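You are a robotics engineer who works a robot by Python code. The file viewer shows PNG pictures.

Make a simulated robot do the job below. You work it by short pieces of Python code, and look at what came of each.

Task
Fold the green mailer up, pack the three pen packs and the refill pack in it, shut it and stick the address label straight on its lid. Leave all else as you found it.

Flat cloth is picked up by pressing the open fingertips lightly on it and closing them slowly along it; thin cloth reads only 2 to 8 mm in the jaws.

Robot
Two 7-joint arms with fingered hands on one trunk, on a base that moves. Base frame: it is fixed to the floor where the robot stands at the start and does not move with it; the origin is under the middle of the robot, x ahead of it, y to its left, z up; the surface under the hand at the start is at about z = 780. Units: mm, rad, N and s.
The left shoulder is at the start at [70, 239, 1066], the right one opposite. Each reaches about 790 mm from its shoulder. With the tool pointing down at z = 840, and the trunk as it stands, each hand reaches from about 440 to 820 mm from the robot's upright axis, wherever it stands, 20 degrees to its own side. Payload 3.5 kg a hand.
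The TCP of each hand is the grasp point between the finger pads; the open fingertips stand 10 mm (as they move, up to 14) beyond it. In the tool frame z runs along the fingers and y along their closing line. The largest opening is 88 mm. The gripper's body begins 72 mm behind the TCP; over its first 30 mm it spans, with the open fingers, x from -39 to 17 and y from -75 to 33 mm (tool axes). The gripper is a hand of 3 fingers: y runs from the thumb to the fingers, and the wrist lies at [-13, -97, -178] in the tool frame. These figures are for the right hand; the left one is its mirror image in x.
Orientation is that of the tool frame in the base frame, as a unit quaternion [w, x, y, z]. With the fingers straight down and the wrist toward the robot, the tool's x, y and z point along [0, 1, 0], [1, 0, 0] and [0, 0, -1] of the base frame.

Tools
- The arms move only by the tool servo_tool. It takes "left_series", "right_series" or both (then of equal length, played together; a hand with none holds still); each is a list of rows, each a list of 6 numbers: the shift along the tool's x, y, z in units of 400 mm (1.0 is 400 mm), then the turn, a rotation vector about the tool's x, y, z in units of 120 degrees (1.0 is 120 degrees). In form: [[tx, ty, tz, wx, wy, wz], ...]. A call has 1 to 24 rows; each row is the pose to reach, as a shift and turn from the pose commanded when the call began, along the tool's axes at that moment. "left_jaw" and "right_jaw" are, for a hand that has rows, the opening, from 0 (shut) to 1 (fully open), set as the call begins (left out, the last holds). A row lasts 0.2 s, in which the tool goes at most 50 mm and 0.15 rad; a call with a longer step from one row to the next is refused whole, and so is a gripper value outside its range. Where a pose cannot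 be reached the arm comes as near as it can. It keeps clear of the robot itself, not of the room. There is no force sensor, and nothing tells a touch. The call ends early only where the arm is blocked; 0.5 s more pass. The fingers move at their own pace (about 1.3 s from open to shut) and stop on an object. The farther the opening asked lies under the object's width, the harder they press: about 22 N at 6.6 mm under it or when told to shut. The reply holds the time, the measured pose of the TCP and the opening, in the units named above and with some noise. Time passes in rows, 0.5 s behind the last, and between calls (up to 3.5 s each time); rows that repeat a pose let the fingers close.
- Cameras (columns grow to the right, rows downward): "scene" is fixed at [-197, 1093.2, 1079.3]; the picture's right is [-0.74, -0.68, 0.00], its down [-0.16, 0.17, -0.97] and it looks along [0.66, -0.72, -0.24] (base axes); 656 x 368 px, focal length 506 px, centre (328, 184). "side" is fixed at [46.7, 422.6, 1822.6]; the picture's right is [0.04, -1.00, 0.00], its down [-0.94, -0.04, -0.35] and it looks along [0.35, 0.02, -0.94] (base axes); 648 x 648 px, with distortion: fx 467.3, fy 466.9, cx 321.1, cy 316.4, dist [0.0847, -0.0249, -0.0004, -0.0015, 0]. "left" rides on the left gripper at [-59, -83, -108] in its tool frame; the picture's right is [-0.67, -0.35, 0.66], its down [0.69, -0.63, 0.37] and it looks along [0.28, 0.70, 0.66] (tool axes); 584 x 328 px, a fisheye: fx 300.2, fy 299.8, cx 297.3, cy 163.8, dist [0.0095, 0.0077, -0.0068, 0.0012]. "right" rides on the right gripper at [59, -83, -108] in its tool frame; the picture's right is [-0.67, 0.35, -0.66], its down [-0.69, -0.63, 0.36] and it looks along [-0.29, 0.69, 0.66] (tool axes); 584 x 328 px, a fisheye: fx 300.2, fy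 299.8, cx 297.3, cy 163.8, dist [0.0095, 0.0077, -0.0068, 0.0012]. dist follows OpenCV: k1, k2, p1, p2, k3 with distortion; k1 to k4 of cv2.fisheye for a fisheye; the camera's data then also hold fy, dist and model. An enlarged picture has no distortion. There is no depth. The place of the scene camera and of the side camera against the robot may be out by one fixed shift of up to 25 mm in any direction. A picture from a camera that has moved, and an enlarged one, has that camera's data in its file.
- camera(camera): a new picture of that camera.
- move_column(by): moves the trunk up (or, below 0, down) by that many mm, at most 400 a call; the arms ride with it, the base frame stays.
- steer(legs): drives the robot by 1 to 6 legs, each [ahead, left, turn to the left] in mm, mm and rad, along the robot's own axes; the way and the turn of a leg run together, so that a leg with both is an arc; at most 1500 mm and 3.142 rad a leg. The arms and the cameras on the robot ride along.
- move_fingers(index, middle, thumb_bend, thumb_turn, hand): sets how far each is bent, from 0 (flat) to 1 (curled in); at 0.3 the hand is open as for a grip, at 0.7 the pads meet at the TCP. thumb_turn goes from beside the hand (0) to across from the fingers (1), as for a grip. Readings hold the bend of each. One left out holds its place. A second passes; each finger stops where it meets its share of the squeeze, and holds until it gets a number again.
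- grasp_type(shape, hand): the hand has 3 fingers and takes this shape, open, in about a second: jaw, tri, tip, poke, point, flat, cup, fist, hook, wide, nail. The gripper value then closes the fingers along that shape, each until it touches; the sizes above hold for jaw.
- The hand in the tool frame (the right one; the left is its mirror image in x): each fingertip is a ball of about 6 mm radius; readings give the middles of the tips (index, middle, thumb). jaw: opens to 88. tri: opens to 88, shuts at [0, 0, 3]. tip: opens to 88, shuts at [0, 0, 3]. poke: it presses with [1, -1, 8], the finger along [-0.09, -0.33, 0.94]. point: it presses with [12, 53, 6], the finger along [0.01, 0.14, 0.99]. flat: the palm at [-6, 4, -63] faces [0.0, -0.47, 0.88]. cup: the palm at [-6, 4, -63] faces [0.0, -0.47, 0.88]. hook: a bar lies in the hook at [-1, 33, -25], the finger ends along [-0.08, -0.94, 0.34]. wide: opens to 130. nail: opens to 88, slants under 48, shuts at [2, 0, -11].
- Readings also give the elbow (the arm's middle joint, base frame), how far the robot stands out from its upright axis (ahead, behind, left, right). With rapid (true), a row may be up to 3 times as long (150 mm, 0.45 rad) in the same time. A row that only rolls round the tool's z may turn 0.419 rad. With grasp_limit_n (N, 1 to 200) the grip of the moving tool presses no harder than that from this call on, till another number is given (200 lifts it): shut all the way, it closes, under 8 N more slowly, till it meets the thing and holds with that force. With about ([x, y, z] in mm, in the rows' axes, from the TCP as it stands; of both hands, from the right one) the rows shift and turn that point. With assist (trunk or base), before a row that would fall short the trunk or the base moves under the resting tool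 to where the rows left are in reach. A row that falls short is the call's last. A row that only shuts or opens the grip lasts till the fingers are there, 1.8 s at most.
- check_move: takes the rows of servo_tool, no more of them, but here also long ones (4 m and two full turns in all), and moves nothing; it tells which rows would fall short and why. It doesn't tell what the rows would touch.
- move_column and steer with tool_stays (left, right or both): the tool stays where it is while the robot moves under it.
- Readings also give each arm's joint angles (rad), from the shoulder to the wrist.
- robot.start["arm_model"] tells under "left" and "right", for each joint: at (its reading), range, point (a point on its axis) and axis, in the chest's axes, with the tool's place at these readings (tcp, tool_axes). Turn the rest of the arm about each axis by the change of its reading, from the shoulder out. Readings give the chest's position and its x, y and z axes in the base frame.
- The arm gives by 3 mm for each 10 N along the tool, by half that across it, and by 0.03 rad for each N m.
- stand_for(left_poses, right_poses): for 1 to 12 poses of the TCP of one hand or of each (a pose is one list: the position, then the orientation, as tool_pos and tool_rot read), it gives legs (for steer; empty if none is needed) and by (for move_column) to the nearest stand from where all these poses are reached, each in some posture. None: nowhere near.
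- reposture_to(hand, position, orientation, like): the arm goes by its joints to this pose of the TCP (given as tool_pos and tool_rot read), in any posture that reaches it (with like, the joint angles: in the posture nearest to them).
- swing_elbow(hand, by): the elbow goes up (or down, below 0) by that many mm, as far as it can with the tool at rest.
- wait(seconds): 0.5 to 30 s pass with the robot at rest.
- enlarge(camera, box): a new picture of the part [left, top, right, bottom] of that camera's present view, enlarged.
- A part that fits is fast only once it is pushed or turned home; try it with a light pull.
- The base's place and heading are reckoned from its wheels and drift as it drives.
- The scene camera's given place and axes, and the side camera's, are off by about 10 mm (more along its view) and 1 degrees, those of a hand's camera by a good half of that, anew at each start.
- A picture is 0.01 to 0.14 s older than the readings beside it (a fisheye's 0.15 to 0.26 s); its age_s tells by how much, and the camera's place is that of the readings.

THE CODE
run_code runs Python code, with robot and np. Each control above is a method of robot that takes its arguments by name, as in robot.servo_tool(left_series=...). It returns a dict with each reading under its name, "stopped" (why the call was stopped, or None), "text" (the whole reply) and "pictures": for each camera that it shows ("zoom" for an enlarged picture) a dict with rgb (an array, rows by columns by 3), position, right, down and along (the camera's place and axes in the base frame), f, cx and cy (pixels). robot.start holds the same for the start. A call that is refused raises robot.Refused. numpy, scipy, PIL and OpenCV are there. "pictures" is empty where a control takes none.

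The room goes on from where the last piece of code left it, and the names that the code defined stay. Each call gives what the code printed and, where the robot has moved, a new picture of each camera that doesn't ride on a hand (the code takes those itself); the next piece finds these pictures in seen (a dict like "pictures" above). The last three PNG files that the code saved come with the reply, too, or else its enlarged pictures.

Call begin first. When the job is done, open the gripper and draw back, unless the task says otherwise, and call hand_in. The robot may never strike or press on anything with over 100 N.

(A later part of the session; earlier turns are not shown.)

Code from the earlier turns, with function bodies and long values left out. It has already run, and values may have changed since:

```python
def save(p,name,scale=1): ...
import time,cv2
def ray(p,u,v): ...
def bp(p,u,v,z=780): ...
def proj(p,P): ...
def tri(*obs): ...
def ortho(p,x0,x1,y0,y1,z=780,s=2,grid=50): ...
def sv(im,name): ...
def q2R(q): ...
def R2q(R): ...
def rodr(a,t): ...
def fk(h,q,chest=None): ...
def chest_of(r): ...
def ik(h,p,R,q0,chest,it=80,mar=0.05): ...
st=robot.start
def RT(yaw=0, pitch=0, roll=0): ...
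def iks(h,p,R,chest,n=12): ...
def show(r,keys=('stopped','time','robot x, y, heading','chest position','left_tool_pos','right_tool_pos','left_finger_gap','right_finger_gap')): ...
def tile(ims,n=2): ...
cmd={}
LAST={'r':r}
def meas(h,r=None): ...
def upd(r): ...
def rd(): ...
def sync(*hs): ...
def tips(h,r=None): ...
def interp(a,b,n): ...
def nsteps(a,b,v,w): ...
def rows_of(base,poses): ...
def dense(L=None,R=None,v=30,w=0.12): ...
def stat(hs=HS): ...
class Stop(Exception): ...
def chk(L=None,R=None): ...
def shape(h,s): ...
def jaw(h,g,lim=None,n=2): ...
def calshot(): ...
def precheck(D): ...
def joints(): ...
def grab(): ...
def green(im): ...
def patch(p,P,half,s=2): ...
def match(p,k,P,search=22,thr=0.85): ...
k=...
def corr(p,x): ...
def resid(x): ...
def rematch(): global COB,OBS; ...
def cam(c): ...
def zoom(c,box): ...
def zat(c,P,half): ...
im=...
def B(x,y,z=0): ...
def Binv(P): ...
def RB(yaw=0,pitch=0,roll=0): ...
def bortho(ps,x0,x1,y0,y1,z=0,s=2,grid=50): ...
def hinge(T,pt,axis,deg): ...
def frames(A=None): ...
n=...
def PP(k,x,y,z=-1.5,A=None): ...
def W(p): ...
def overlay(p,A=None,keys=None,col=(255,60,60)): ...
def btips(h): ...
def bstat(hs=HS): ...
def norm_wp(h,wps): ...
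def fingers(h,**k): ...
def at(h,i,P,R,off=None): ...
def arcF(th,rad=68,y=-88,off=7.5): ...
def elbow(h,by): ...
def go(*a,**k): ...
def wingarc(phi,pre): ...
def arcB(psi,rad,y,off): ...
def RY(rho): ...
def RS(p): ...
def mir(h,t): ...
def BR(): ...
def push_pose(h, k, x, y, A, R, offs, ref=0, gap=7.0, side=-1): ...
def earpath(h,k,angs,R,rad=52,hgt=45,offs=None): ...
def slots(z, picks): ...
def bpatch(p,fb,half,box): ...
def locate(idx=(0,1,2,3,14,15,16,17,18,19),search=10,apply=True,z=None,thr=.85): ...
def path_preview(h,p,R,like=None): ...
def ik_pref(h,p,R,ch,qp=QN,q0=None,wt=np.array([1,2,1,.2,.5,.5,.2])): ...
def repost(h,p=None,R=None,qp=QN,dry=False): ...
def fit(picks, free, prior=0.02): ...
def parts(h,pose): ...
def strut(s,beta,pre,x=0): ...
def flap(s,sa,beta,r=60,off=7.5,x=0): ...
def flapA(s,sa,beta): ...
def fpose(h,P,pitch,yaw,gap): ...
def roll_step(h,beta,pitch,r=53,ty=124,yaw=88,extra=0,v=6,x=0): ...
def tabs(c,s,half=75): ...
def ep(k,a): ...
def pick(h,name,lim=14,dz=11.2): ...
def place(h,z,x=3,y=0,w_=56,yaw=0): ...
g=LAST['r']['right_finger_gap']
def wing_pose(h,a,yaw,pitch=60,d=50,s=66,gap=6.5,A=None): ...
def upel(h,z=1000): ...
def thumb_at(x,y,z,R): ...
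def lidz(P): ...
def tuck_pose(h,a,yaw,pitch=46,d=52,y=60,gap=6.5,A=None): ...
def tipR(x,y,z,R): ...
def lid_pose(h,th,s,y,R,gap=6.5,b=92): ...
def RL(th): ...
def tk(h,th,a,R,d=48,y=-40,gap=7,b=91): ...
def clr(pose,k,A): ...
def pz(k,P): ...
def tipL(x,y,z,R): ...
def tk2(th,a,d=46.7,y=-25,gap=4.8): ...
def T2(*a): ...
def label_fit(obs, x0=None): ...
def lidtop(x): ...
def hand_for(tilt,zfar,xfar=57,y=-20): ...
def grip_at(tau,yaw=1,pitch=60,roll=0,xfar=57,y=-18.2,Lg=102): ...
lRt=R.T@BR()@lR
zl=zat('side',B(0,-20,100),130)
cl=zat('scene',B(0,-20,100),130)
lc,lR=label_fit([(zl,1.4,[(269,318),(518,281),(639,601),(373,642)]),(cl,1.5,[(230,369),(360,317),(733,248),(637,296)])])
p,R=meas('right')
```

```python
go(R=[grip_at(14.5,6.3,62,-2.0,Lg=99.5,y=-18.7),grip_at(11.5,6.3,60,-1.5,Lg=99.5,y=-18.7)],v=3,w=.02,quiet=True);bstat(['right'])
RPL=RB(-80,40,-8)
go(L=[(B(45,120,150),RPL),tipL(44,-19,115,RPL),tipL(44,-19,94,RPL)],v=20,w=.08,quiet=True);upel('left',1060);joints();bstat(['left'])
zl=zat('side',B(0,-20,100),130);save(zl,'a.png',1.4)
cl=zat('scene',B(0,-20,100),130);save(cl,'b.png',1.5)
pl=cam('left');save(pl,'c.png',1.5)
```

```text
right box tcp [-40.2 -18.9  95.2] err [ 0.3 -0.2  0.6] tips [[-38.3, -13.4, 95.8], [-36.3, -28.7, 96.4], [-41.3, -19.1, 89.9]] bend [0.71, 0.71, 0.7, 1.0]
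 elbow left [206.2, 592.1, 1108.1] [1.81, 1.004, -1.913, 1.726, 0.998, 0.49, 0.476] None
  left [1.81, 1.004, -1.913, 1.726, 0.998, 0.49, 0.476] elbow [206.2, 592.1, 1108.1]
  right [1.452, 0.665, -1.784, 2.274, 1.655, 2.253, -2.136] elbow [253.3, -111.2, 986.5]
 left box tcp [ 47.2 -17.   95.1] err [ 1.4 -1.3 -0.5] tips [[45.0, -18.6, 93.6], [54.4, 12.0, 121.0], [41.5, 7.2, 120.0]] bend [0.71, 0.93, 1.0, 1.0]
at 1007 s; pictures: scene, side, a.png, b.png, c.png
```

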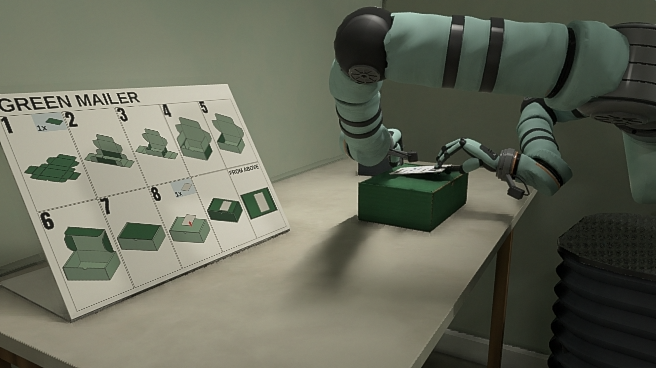

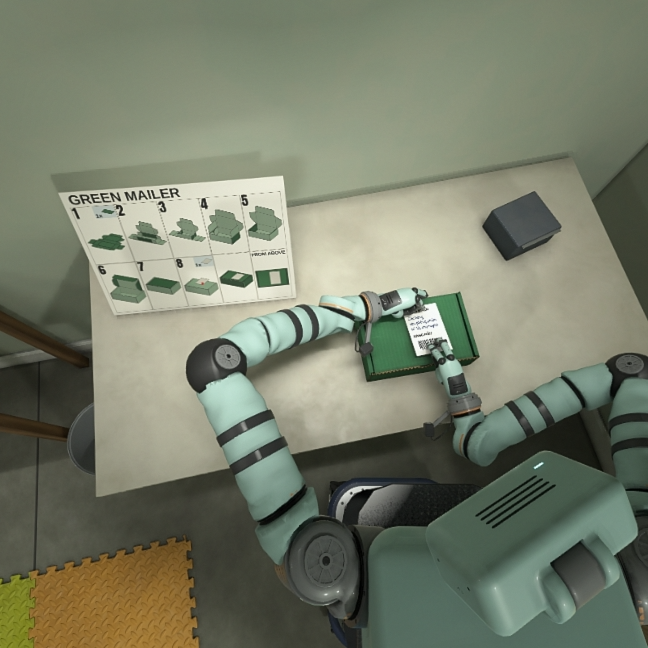

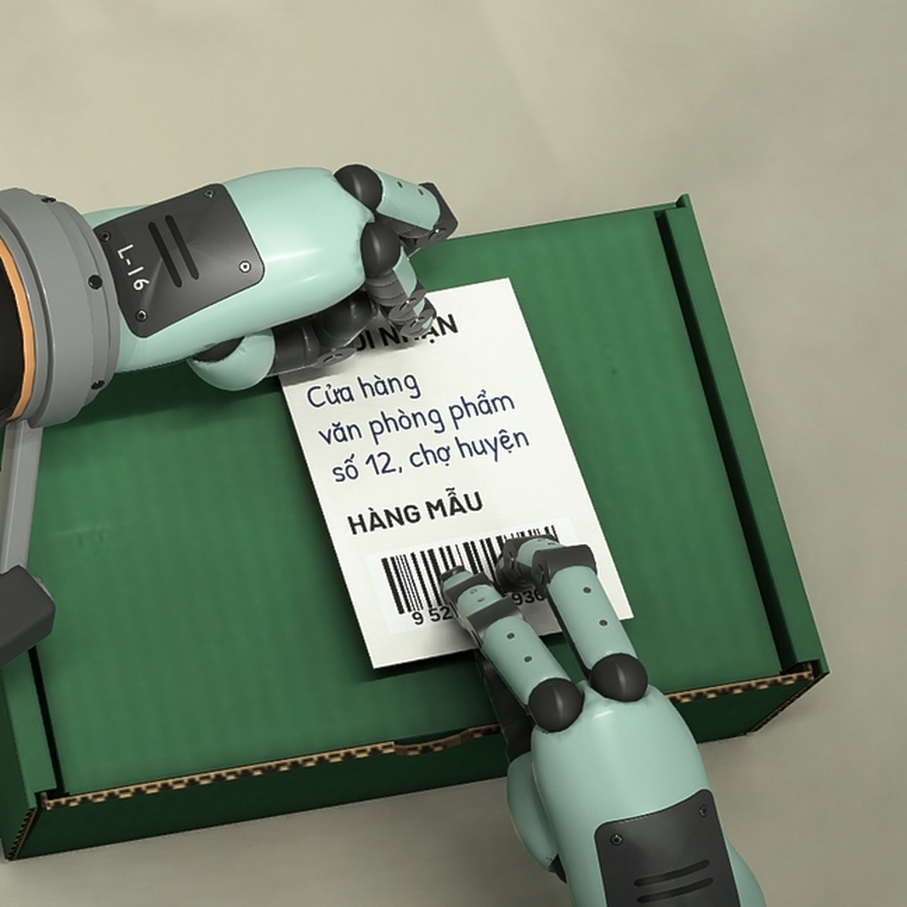

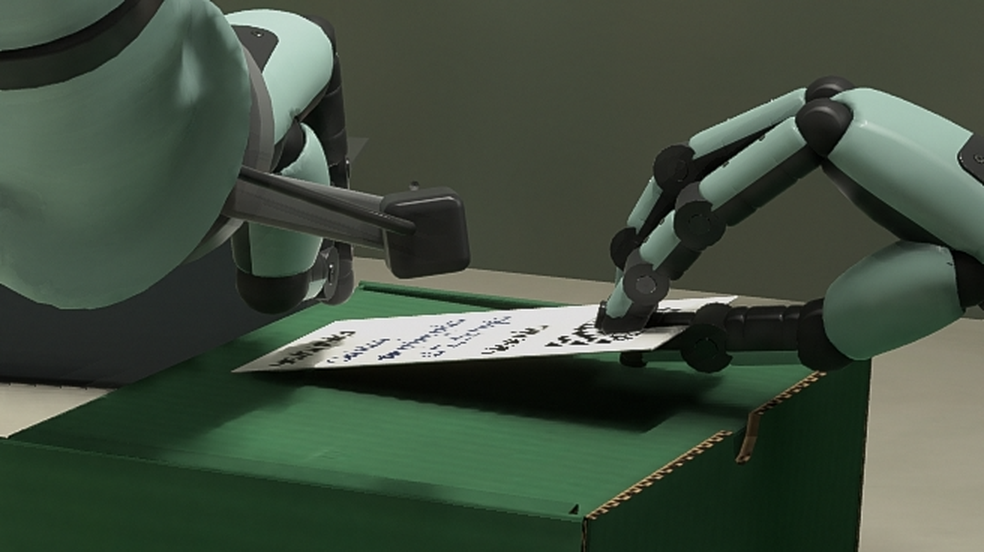

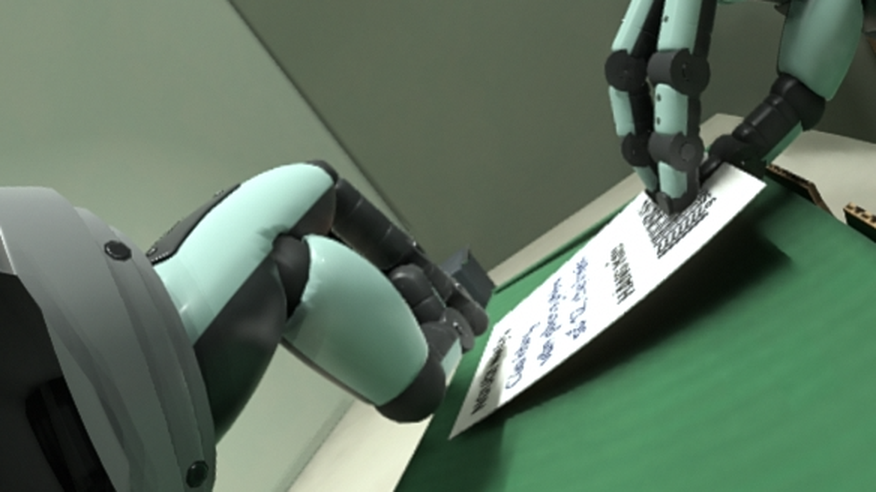

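```python
lc,lR=label_fit([(zl,1.4,[None,(510,278),(633,616),(373,668)]),(cl,1.5,[(231,372),(334,320),(737,296),(646,351)]),(pl,1.5,[(448,438),None,None,(767,184)])])
```

```text
centre [  1.5 -19.7  84.6] yaw,tilt,roll [1.4 9.2 0.3] res [-0.1 -0.5 -0.1  0.1  0.  -0.5 -0.4 -0.8  0.6 -0.  -0.2  0.1  0.8 -1.1  0.9  0.6  0.5  0.9]
[[ 56.9  19.7  75.7]
 [ 58.7 -56.3  75.4]
 [-53.8 -59.   93.5]
 [-55.6  17.   93.9]]
at 1007 s; pictures: none, as the robot has not moved
```

```python
go(R=[grip_at(11.5,5.3,60,-1.5,Lg=99.5,y=-17.3)],v=1,w=.006,quiet=True,hold=1);bstat(['right'])
zl=zat('side',B(0,-20,100),130);save(zl,'a.png',1.4)
cl=zat('scene',B(0,-20,100),130);save(cl,'b.png',1.5)
```

```text
right box tcp [-40.6 -16.5  93.6] err [-0.1  0.8 -1. ] tips [[-38.8, -9.5, 93.6], [-36.9, -26.4, 94.7], [-42.3, -17.0, 86.7]] bend [0.71, 0.71, 0.69, 1.0]
at 1008 s; pictures: scene, side, a.png, b.png
```

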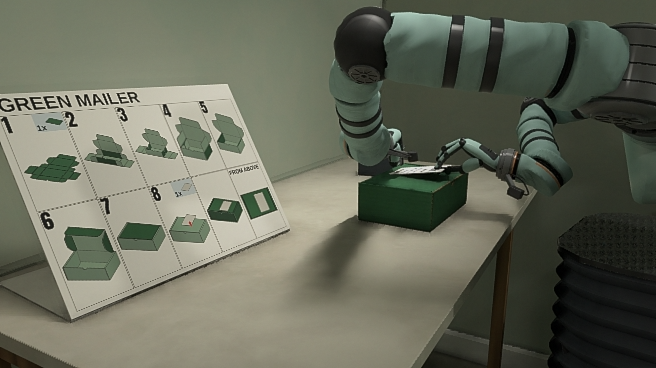

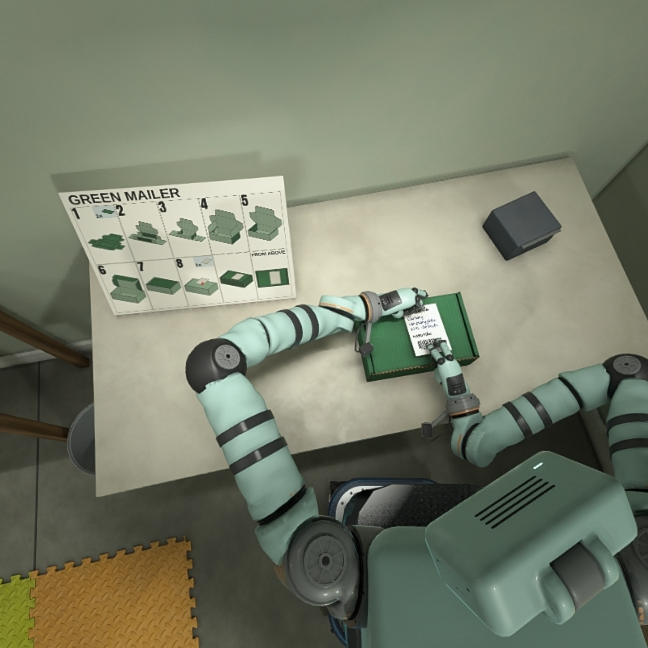

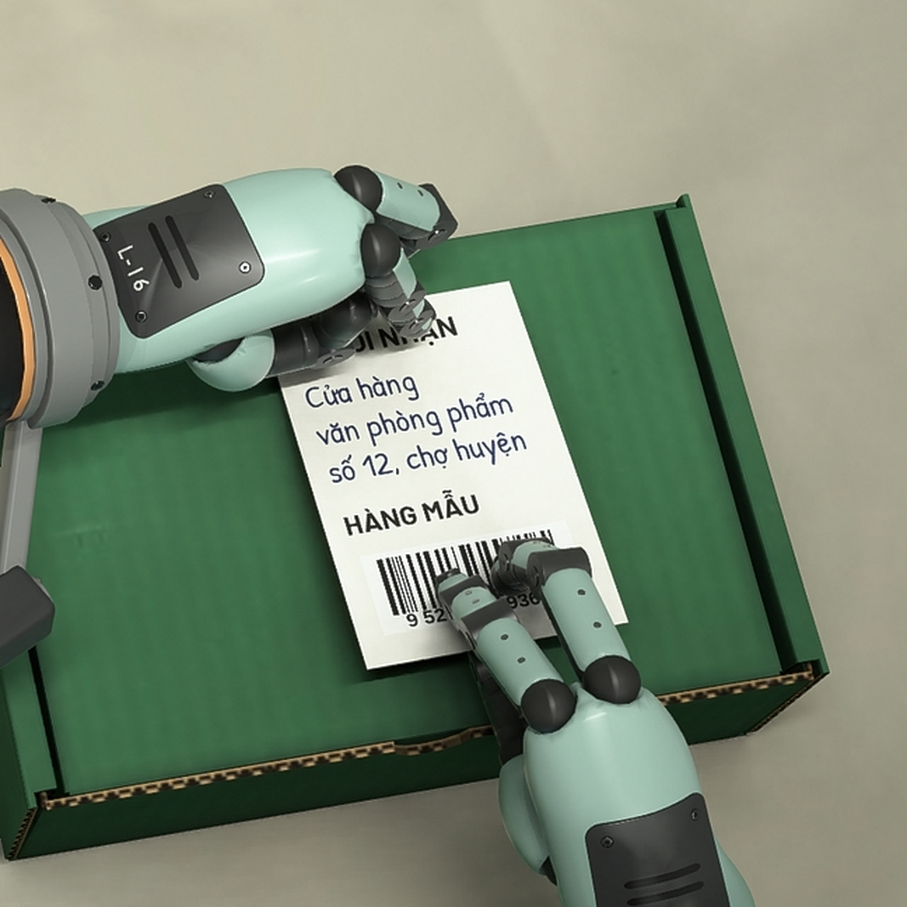

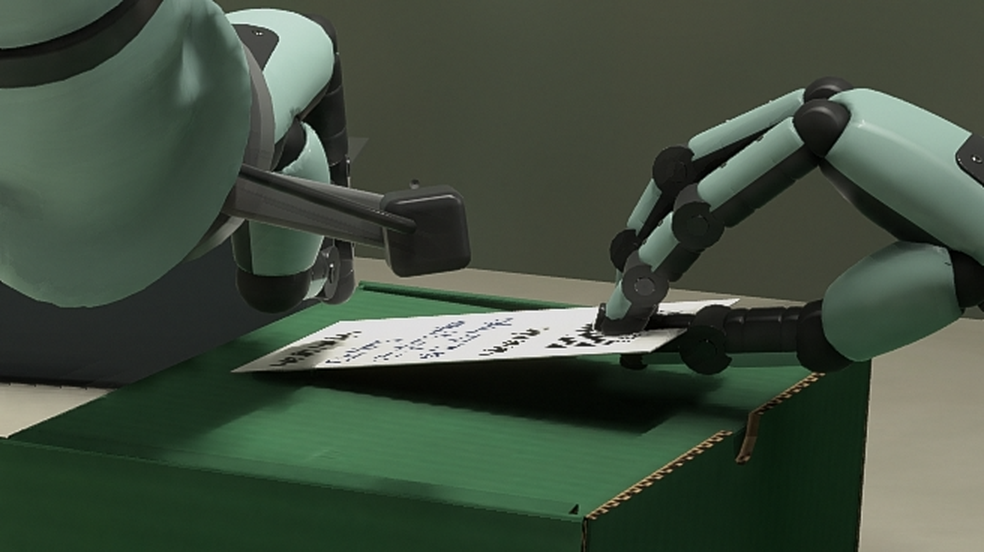

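```python
lc,lR=label_fit([(zl,1.4,[None,(509,281),(627,623),(366,670)]),(cl,1.5,[(230,372),(337,321),(739,299),(643,353)])])
go(L=[tipL(45,-18.5,86,RPL),tipL(45,-18.5,79.5,RPL)],v=2.5,quiet=True,hold=1);bstat()
z0=zat('side',B(0,-20,100),130);save(z0,'c.png',1.4)
fingers('right',index=0.5,middle=0.5);upd(robot.wait(seconds=2));rd();bstat()
zl=zat('side',B(0,-20,100),130);save(zl,'a.png',1.4)
cl=zat('scene',B(0,-20,100),130);save(cl,'b.png',1.5)
```

```text
centre [  0.9 -18.4  84. ] yaw,tilt,roll [ 0.5  9.  -0.3] res [ 0.1 -0.3 -0.2 -0.3 -0.3 -0.3 -0.3  0.1  0.6  0.  -0.3  0.2  0.9 -0.1]
[[ 56.8  20.1  74.8]
 [ 57.5 -55.9  75.2]
 [-55.  -56.9  93.2]
 [-55.8  19.1  92.8]]
 left box tcp [ 48.  -15.3  82.7] err [ 1.2 -0.   1.6] tips [[45.8, -16.9, 81.2], [55.2, 13.7, 108.6], [42.3, 8.9, 107.6]] bend [0.71, 0.93, 1.0, 1.0]
 right box tcp [-40.8 -16.3  93.5] err [-0.3  1.  -1.1] tips [[-39.0, -9.4, 93.5], [-37.0, -26.2, 94.6], [-42.4, -16.9, 86.6]] bend [0.71, 0.71, 0.7, 1.0]
 left box tcp [ 47.7 -15.6  82.4] err [ 0.9 -0.4  1.3] tips [[45.6, -19.0, 81.6], [54.8, 13.4, 108.3], [41.9, 8.6, 107.3]] bend [0.7, 0.93, 1.0, 1.0]
 right box tcp [-40.7 -16.3  93.4] err [-0.2  1.  -1.2] tips [[-25.3, -3.9, 112.6], [-22.7, -26.5, 113.9], [-42.5, -15.5, 86.3]] bend [0.52, 0.51, 0.69, 1.0]
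at 1014 s; pictures: scene, side, c.png, a.png, b.png
```

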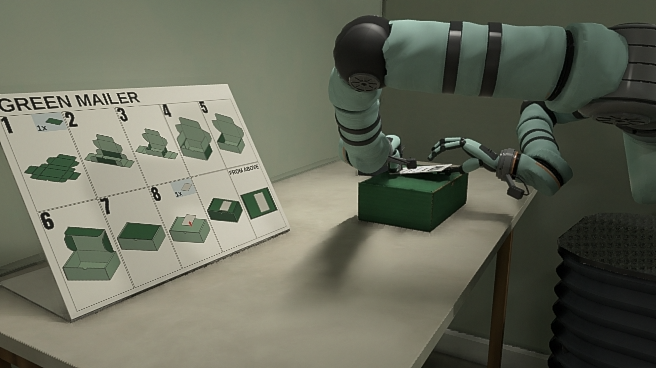

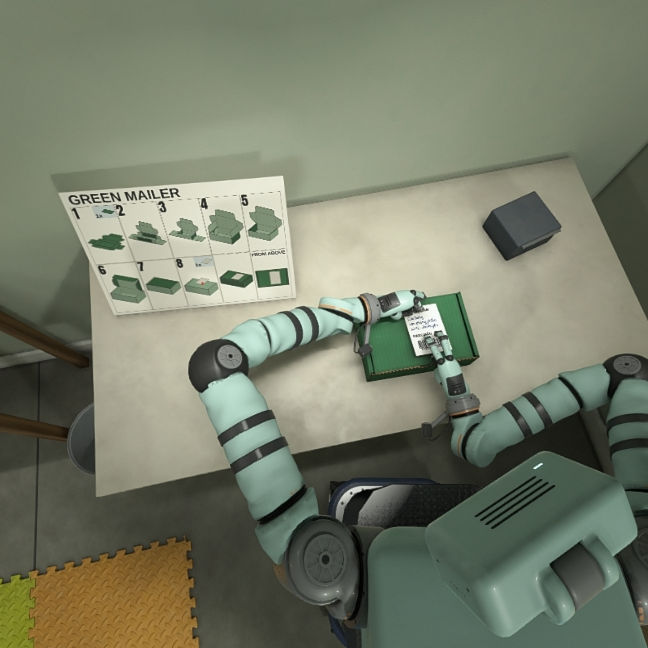

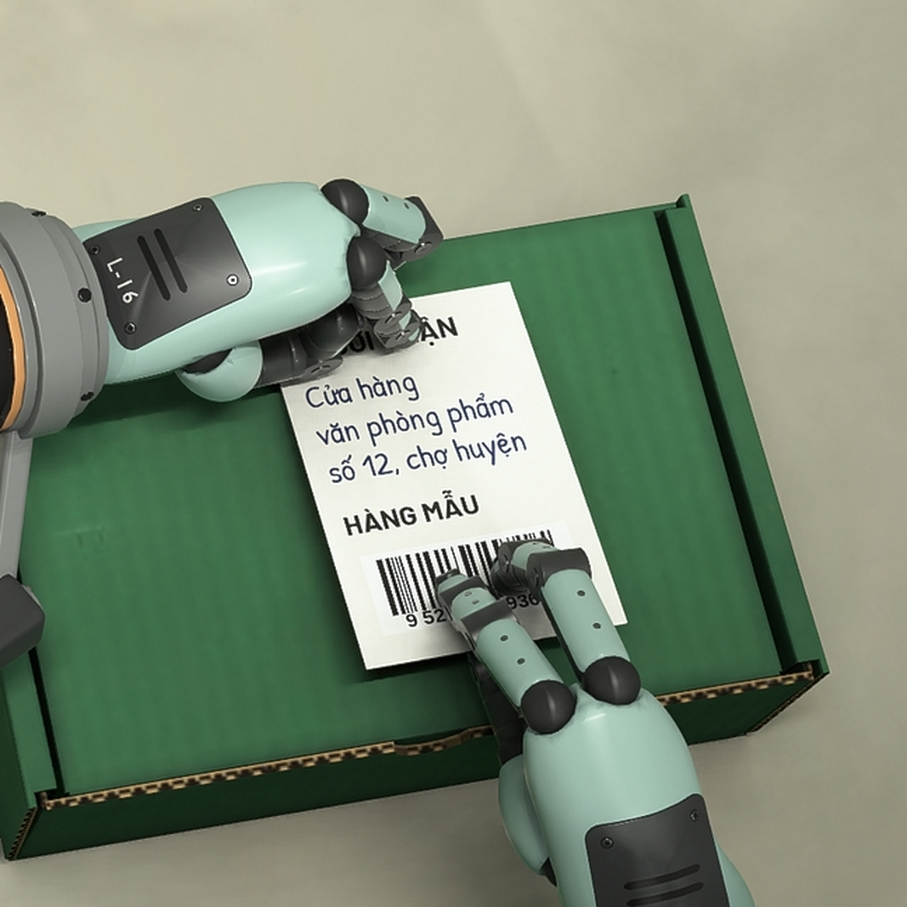

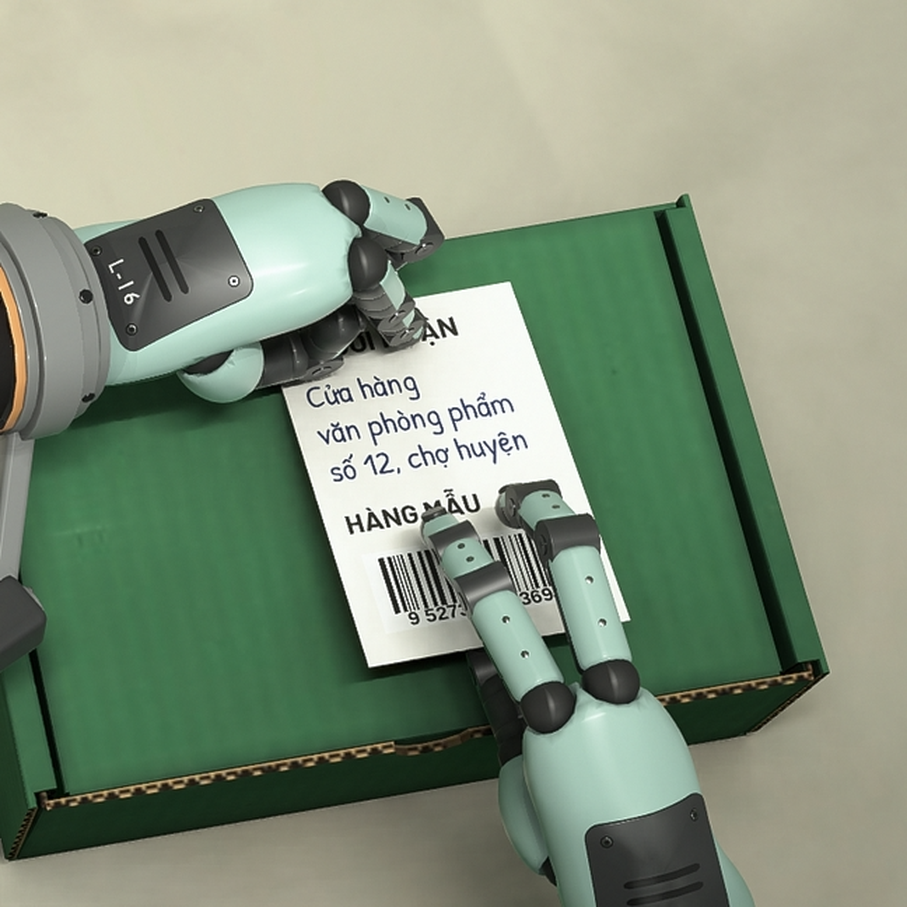

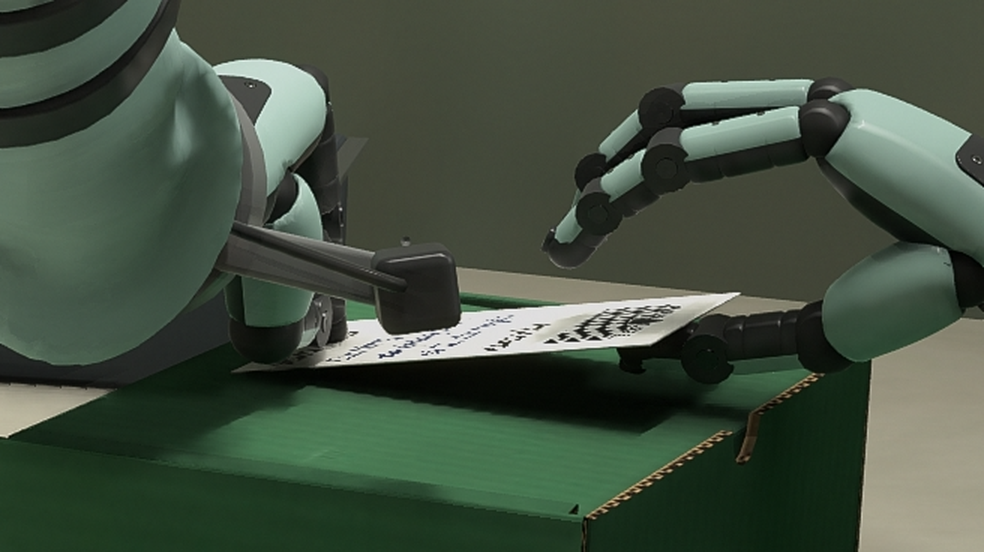

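```python
cr=cmd['right'][0].copy();cL=cmd['left'][0].copy()
go(R=[cr+BR()@np.array([-12,0.5,1.0]),cr+BR()@np.array([-22,0.8,1.0]),cr+BR()@np.array([-34,0.8,1.5])],L=[cL+[0,0,-0.5],cL+[0,0,-1.5],cL+[0,0,-2.5]],v=3,quiet=True,hold=1);bstat()
zl=zat('side',B(0,-20,100),130);save(zl,'a.png',1.4)
cl=zat('scene',B(0,-20,100),130);save(cl,'b.png',1.5)
pl=cam('left');save(pl,'c.png',1.5)
```

```text
left box tcp [ 46.3 -15.3  80.4] err [-0.5 -0.   1.8] tips [[45.8, -19.2, 80.1], [53.4, 13.7, 106.3], [40.4, 8.9, 105.3]] bend [0.7, 0.93, 1.0, 1.0]
 right box tcp [-75.1 -15.9  96.4] err [-0.6  0.6  0.3] tips [[-59.1, -8.4, 118.8], [-56.4, -23.8, 119.4], [-77.0, -14.7, 90.0]] bend [0.5, 0.5, 0.7, 1.0]
at 1017 s; pictures: scene, side, a.png, b.png, c.png
```

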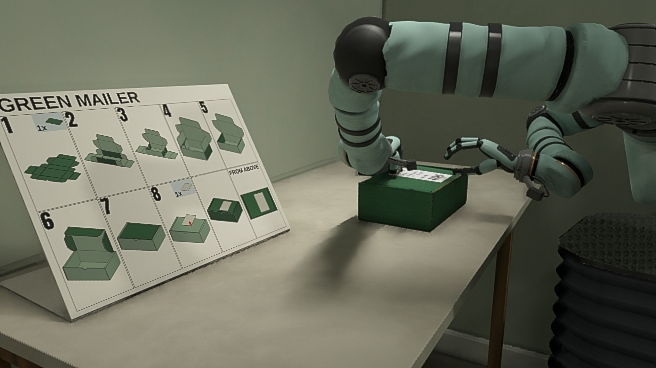

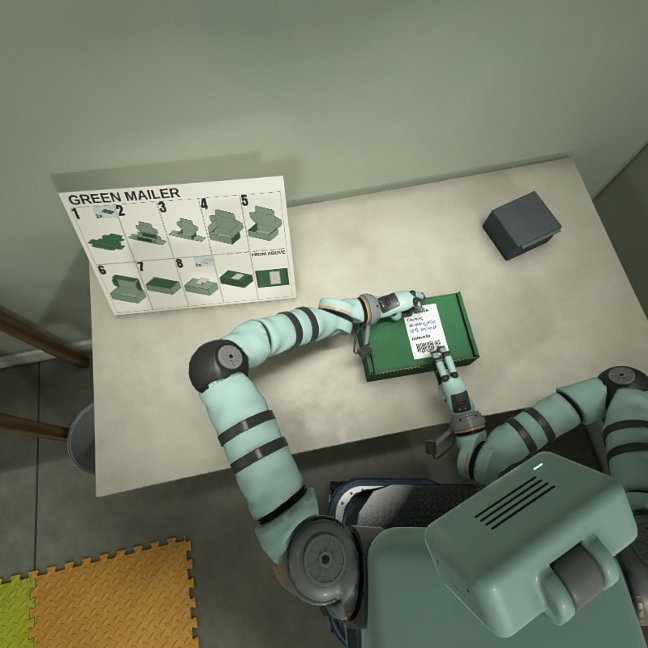

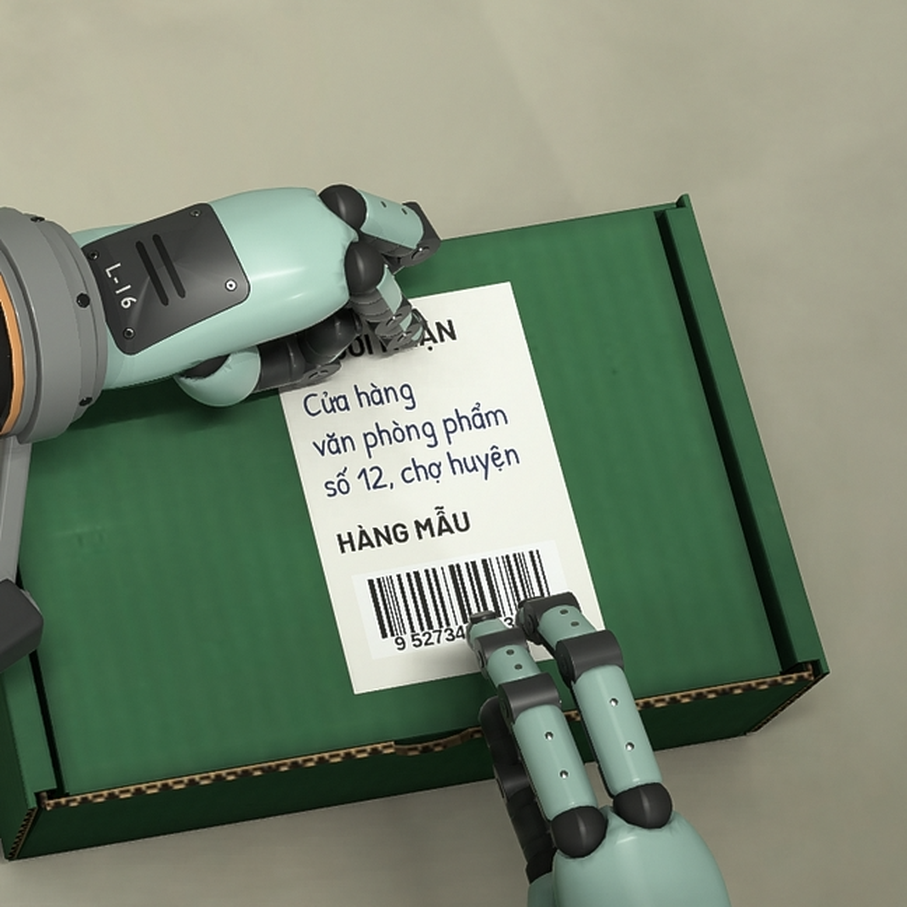

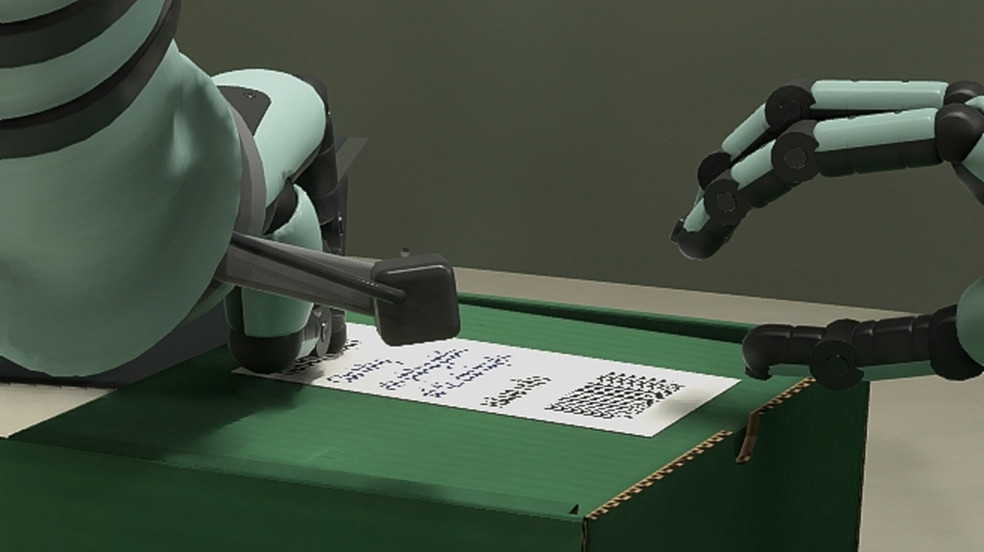

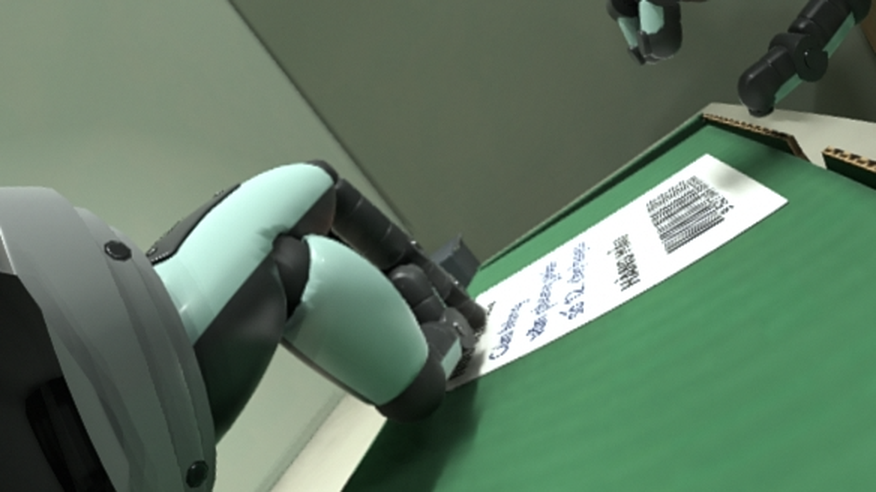

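```python
go(R=[cmd['right'][0]+BR()@np.array([-5,0,25]),(B(-50,-130,150),RB(20,50)),(B(-20,-240,170),RB(35,35))],v=20,w=.08,quiet=True);upel('right',1000)
go(L=[cmd['left'][0]+[0,0,12]],v=4,quiet=True)
go(L=[(B(30,110,140),RPL)],v=25,quiet=True);upel('left',1100);joints()
zl=zat('side',B(0,0,75),150);save(zl,'a.png',1.5)
ob=bortho if False else None
im=np.array(zl['rgb']).astype(float);g=im.min(2)
mask=(g>150).astype('uint8');n,lab,st,ce=cv2.connectedComponentsWithStats(mask)
u0,v0=proj(zl,B(0,-20,73))[0];k=np.argmin([1e9 if (i==0 or st[i,4]<3000) else np.hypot(*(ce[i]-[u0,v0])) for i in range(n)])
cnt=max(cv2.findContours((lab==k).astype('uint8'),cv2.RETR_EXTERNAL,cv2.CHAIN_APPROX_NONE)[0],key=len)[:,0]
Pp=np.array([Binv(bp(zl,u,v,782.3+73.3))[:2] for u,v in cnt]).astype('float32');print(cv2.minAreaRect(Pp))
```

```text
CHECK: ['right hand would fall short: row 7, 8 (row 7: joint 4, 7 at its end (1 is at the shoulder); short by 9.0 mm and 0.017 rad; another posture of the arm reaches the last pose; with assist the robot looks for a place from which the rows are in reach)'] of 15
Traceback (most recent call last):
  File "code179", line 1, in <module>
    go(R=[cmd['right'][0]+BR()@np.array([-5,0,25]),(B(-50,-130,150),RB(20,50)),(B(-20,-240,170),RB(35,35))],v=20,w=.08,quiet=True);upel('right',1000)
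    ~~^^^^^^^^^^^^^^^^^^^^^^^^^^^^^^^^^^^^^^^^^^^^^^^^^^^^^^^^^^^^^^^^^^^^^^^^^^^^^^^^^^^^^^^^^^^^^^^^^^^^^^^^^^^^^^^^^^^^^^^^^^^^
  File "code31", line 7, in go
    r=_go(*a,**k)
  File "code16", line 18, in go
    if check and not precheck(D): raise Stop('unreachable')
                                  ^^^^^^^^^^^^^^^^^^^^^^^^^
Stop: unreachable
at 1017 s; pictures: scene, side
```

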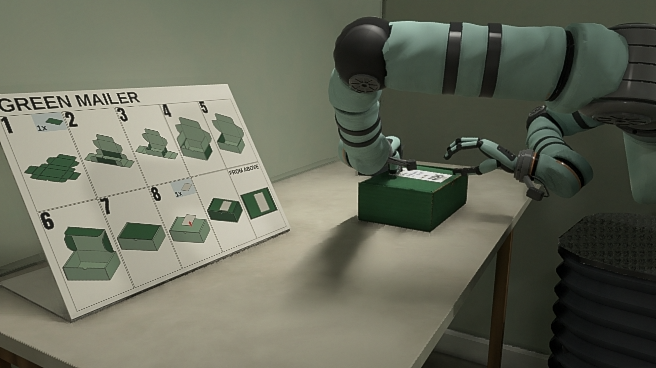

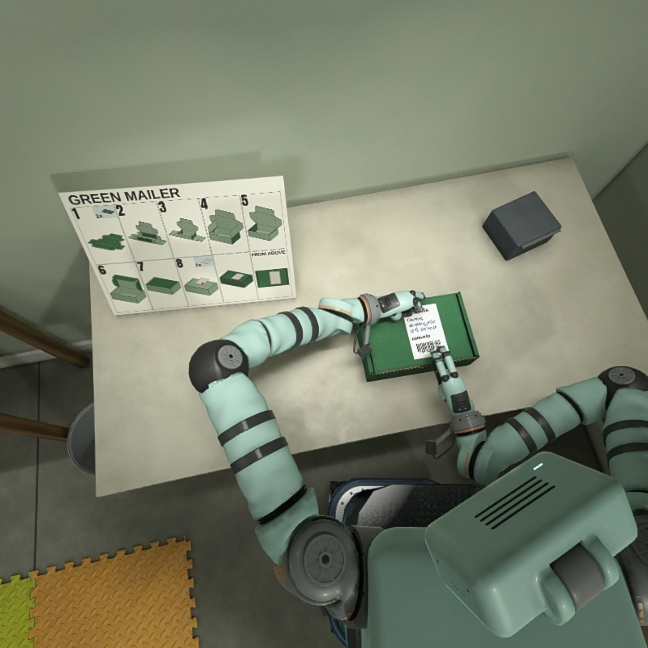

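```python
go(R=[cmd['right'][0]+BR()@np.array([-2,0,30]),(B(-15,-60,160),RB(15,55)),(B(20,-150,165),RB(25,55)),(B(40,-250,170),RB(30,50))],v=20,w=.08,quiet=True);upel('right',1000)
go(L=[cmd['left'][0]+[0,0,12]],v=4,quiet=True)
go(L=[(B(30,130,140),RPL)],v=25,quiet=True);upel('left',1100);joints()
def label_rect():
    zl=zat('side',B(0,0,75),150);save(zl,'a.png',1.5)
    im=np.array(zl['rgb']).astype(float);g=im.min(2)
    mask=(g>150).astype('uint8');n,lab,st,ce=cv2.connectedComponentsWithStats(mask)
    u0,v0=proj(zl,B(0,-20,73))[0];k=np.argmin([1e9 if (i==0 or st[i,4]<3000) else np.hypot(*(ce[i]-[u0,v0])) for i in range(n)])
    cnt=max(cv2.findContours((lab==k).astype('uint8'),cv2.RETR_EXTERNAL,cv2.CHAIN_APPROX_NONE)[0],key=len)[:,0]
    P0=np.array([Binv(bp(zl,u,v,782.3+73.3)) for u,v in cnt])
    Pp=np.array([Binv(bp(zl,u,v,782.3+73.3+0.0247*q[0]))[:2] for (u,v),q in zip(cnt,P0)]).astype('float32');print(cv2.minAreaRect(Pp))
    return zl
zl=label_rect()
```

```text
left [2.025, 1.412, -2.203, 1.897, 0.576, 0.752, 0.7] elbow [116.8, 670.9, 1163.6]
  right [1.655, 1.593, -1.756, 1.995, 1.546, 0.503, -0.18] elbow [113.6, -300.4, 1131.2]
((-0.09421920776367188, -18.618934631347656), (114.4050064086914, 76.18389129638672), 0.6317863464355469)
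at 1025 s; pictures: scene, side, a.png
```

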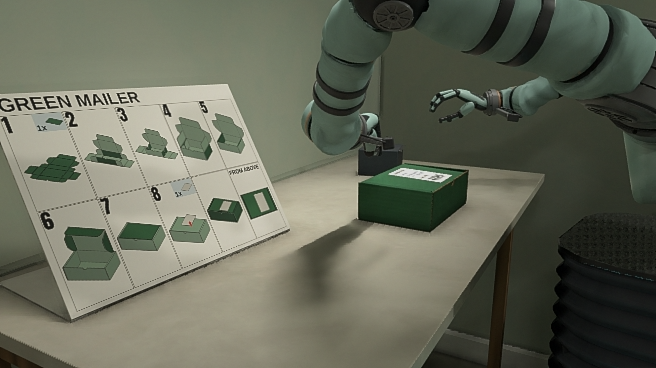

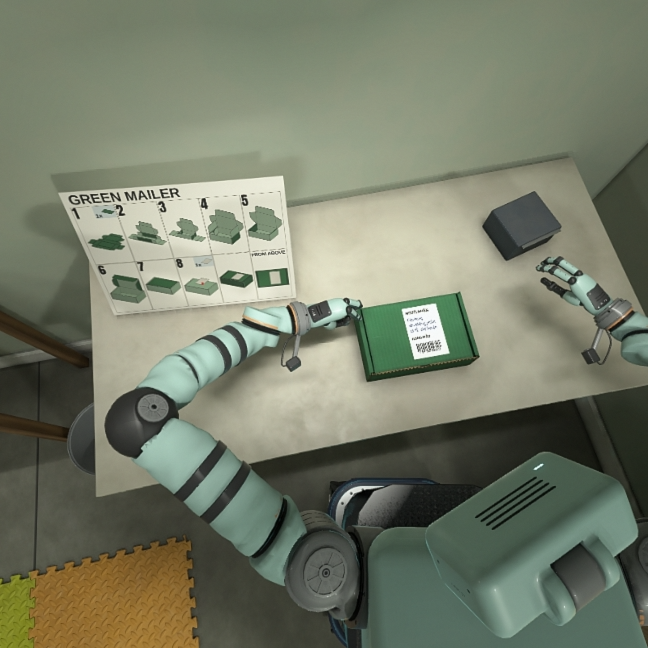

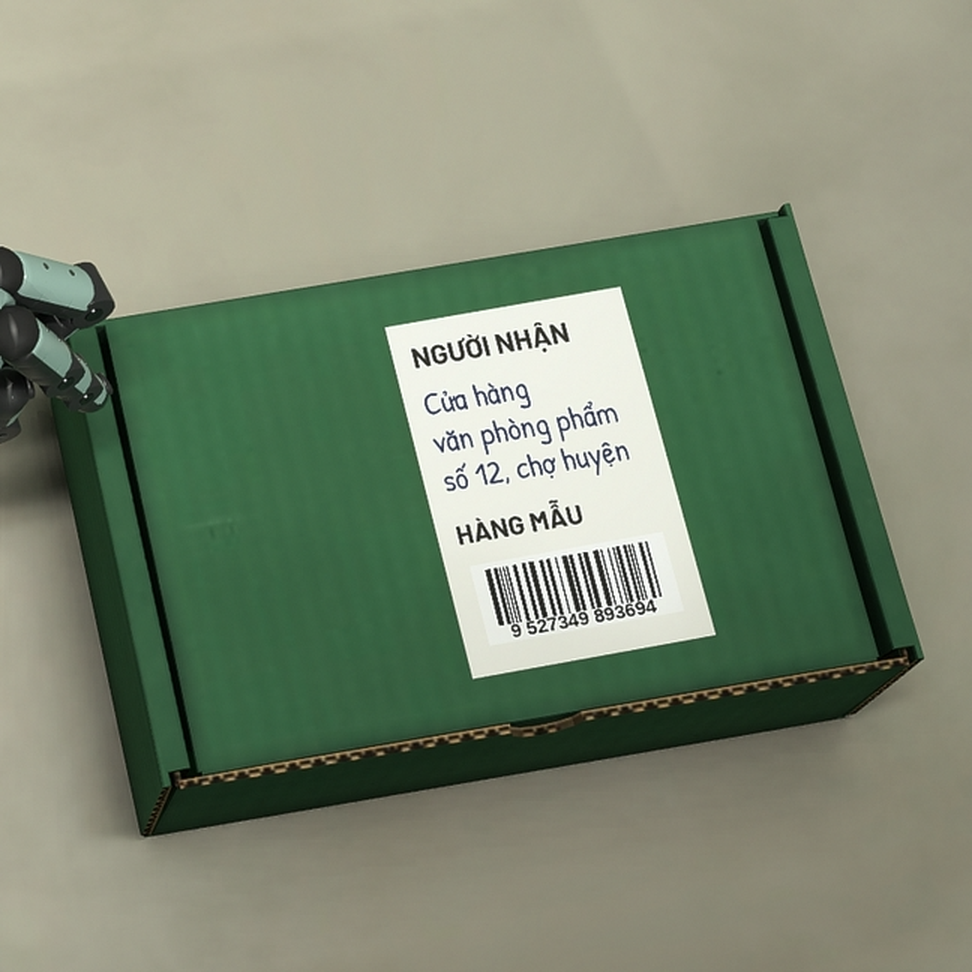

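```python
RPD=RB(-75,38,-5)
def dab(x,y,depth=4.5):
    z=lidtop(x)+5.5
    go(L=[tipL(x,y,z+8,RPD)],v=25,quiet=True)
    go(L=[tipL(x,y,z+1,RPD),tipL(x,y,z-depth,RPD)],v=4,quiet=True,hold=3)
    m=meas('left')[0]-cmd['left'][0];tz=Binv(np.array(tips('left')[0]))
    go(L=[tipL(x,y,z+8,RPD)],v=8,quiet=True)
    print((x,y),'give',m[2].round(1),'tip',tz.round(1))
go(L=[tipL(0,-18.6,105,RPD)],v=25,quiet=True);upel('left',1060)
for x in (0,24,47,-24,-47): dab(x,-18.6,5 if x>0 else 6.5)
joints()
zs=zat('side',B(0,0,75),150);save(zs,'a.png',1.3)
pl=cam('left');save(pl,'c.png',1.5)
```

```text
(0, -18.6) give 5.2 tip [  2.1 -19.6  78.2]
(24, -18.6) give 3.6 tip [ 25.1 -21.1  78.8]
(47, -18.6) give 3.5 tip [ 45.9 -20.1  78.9]
(-24, -18.6) give 4.0 tip [-26.2 -18.2  76.1]
(-47, -18.6) give 5.5 tip [-46.1 -20.4  76.7]
  left [0.962, 0.958, -0.895, 2.149, 1.014, -0.436, 0.445] elbow [127.0, 642.4, 931.4]
  right [1.655, 1.595, -1.756, 1.997, 1.546, 0.503, -0.182] elbow [116.2, -299.8, 1127.4]
at 1045 s; pictures: scene, side, a.png, c.png
```

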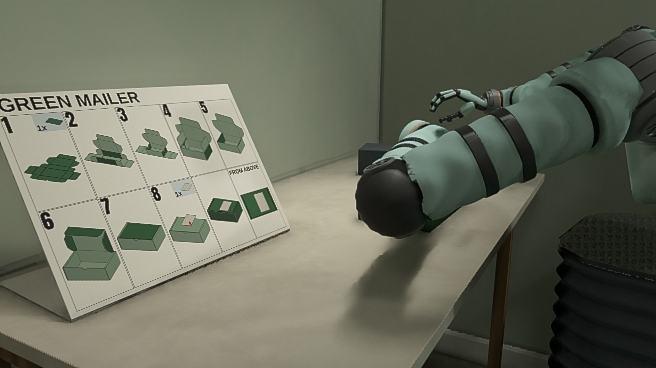

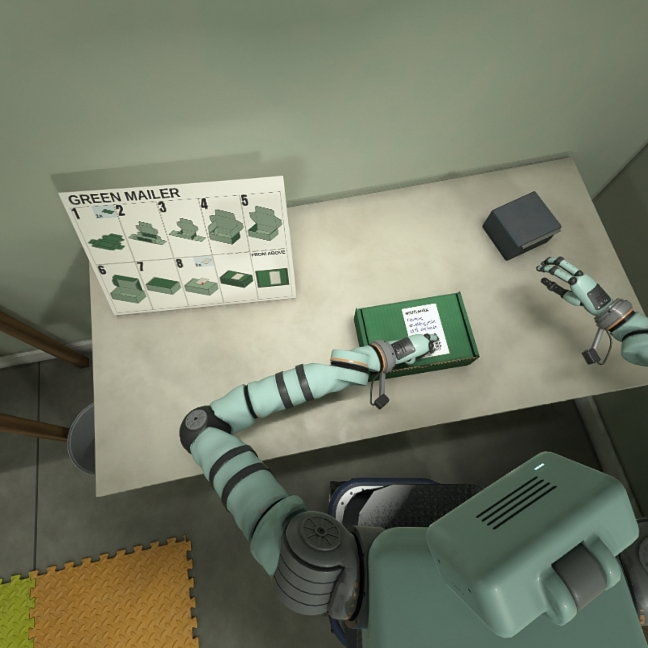

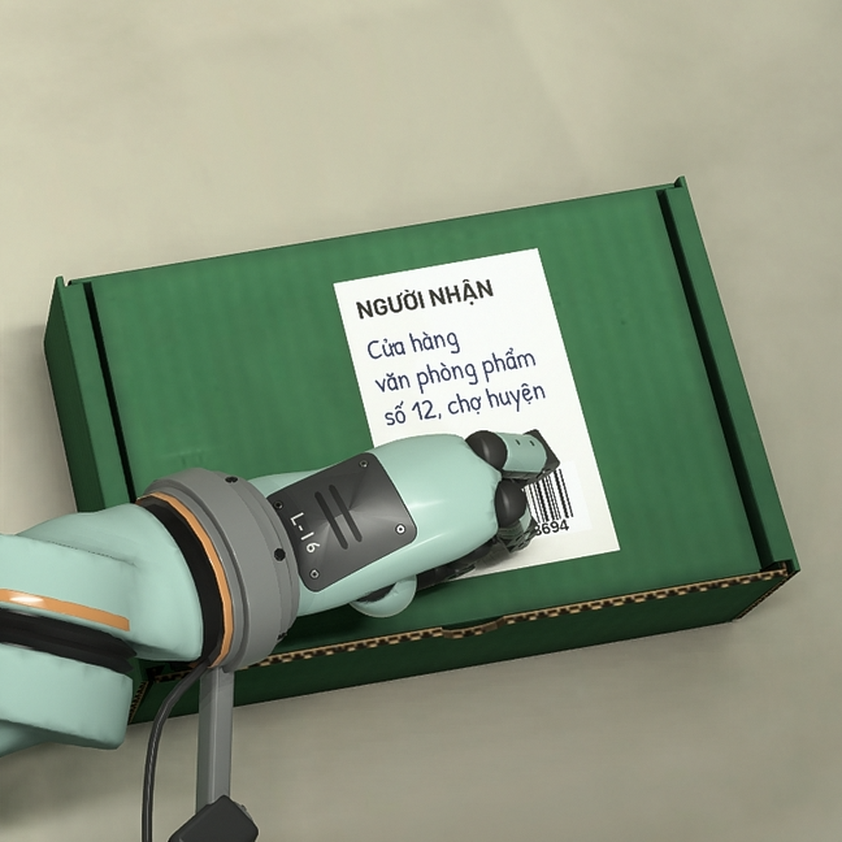

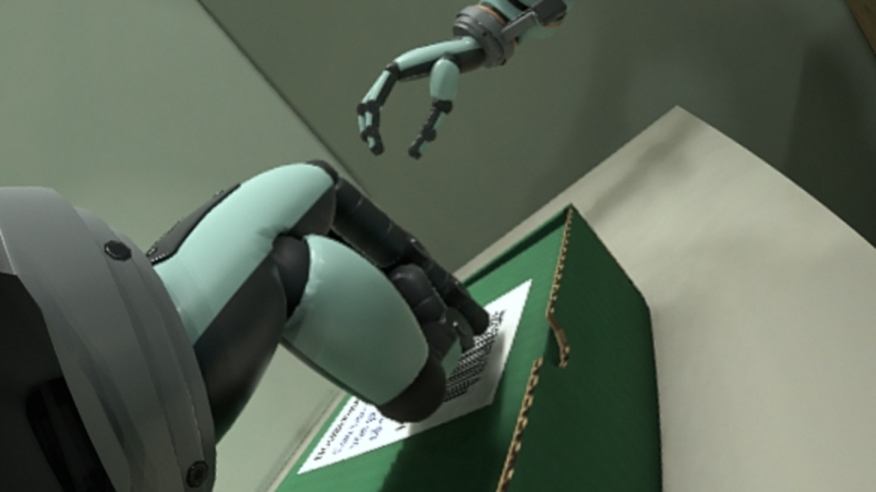

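```python
upel('left',1050)
for x,y in [(-47,-47),(-24,-47),(0,-47),(24,-47),(47,-47),(47,10),(24,10),(0,10),(-24,10),(-47,10)]:
    dab(x,y,5 if x>=0 else 6);upel('left',1000)
go(L=[tipL(-40,10,115,RPD),(B(10,200,170),RB(-65,35,-5))],v=22,quiet=True);upel('left',1120);joints()
zl=label_rect()
zc=zat('scene',B(-10,0,50),160);save(zc,'b.png',1.4)
```

```text
elbow left [180.2, 633.9, 1080.0] [1.613, 1.11, -1.698, 2.154, -0.7, -0.356, 2.407] None
(-47, -47) give 3.2 tip [-48.1 -47.1  74.5]
(-24, -47) give 3.9 tip [-22.7 -49.4  76.8]
(0, -47) give 2.5 tip [ -1.4 -48.   75.7]
(24, -47) give 2.9 tip [ 22.8 -47.1  77.1]
(47, -47) give 2.9 tip [ 46.3 -50.   78.6]
(47, 10) give 2.5 tip [47.4  8.6 76.6]
(24, 10) give 3.6 tip [22.2 11.7 77.5]
(0, 10) give 2.8 tip [-0.5  8.6 76.5]
(-24, 10) give 4.2 tip [-23.1   9.6  76.9]
(-47, 10) give 2.4 tip [-47.9   9.   74.4]
 elbow left [8.3, 715.2, 1161.0] [2.072, 1.799, -2.119, 2.159, 0.314, 0.382, 1.122] None
  left [2.072, 1.799, -2.119, 2.159, 0.314, 0.382, 1.122] elbow [8.3, 715.2, 1161.0]
  right [1.653, 1.592, -1.758, 1.993, 1.545, 0.504, -0.182] elbow [113.5, -296.2, 1127.3]
((-0.022129058837890625, -18.71274185180664), (114.43389892578125, 76.13763427734375), 0.634164035320282)
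at 1084 s; pictures: scene, side, a.png, b.png
```

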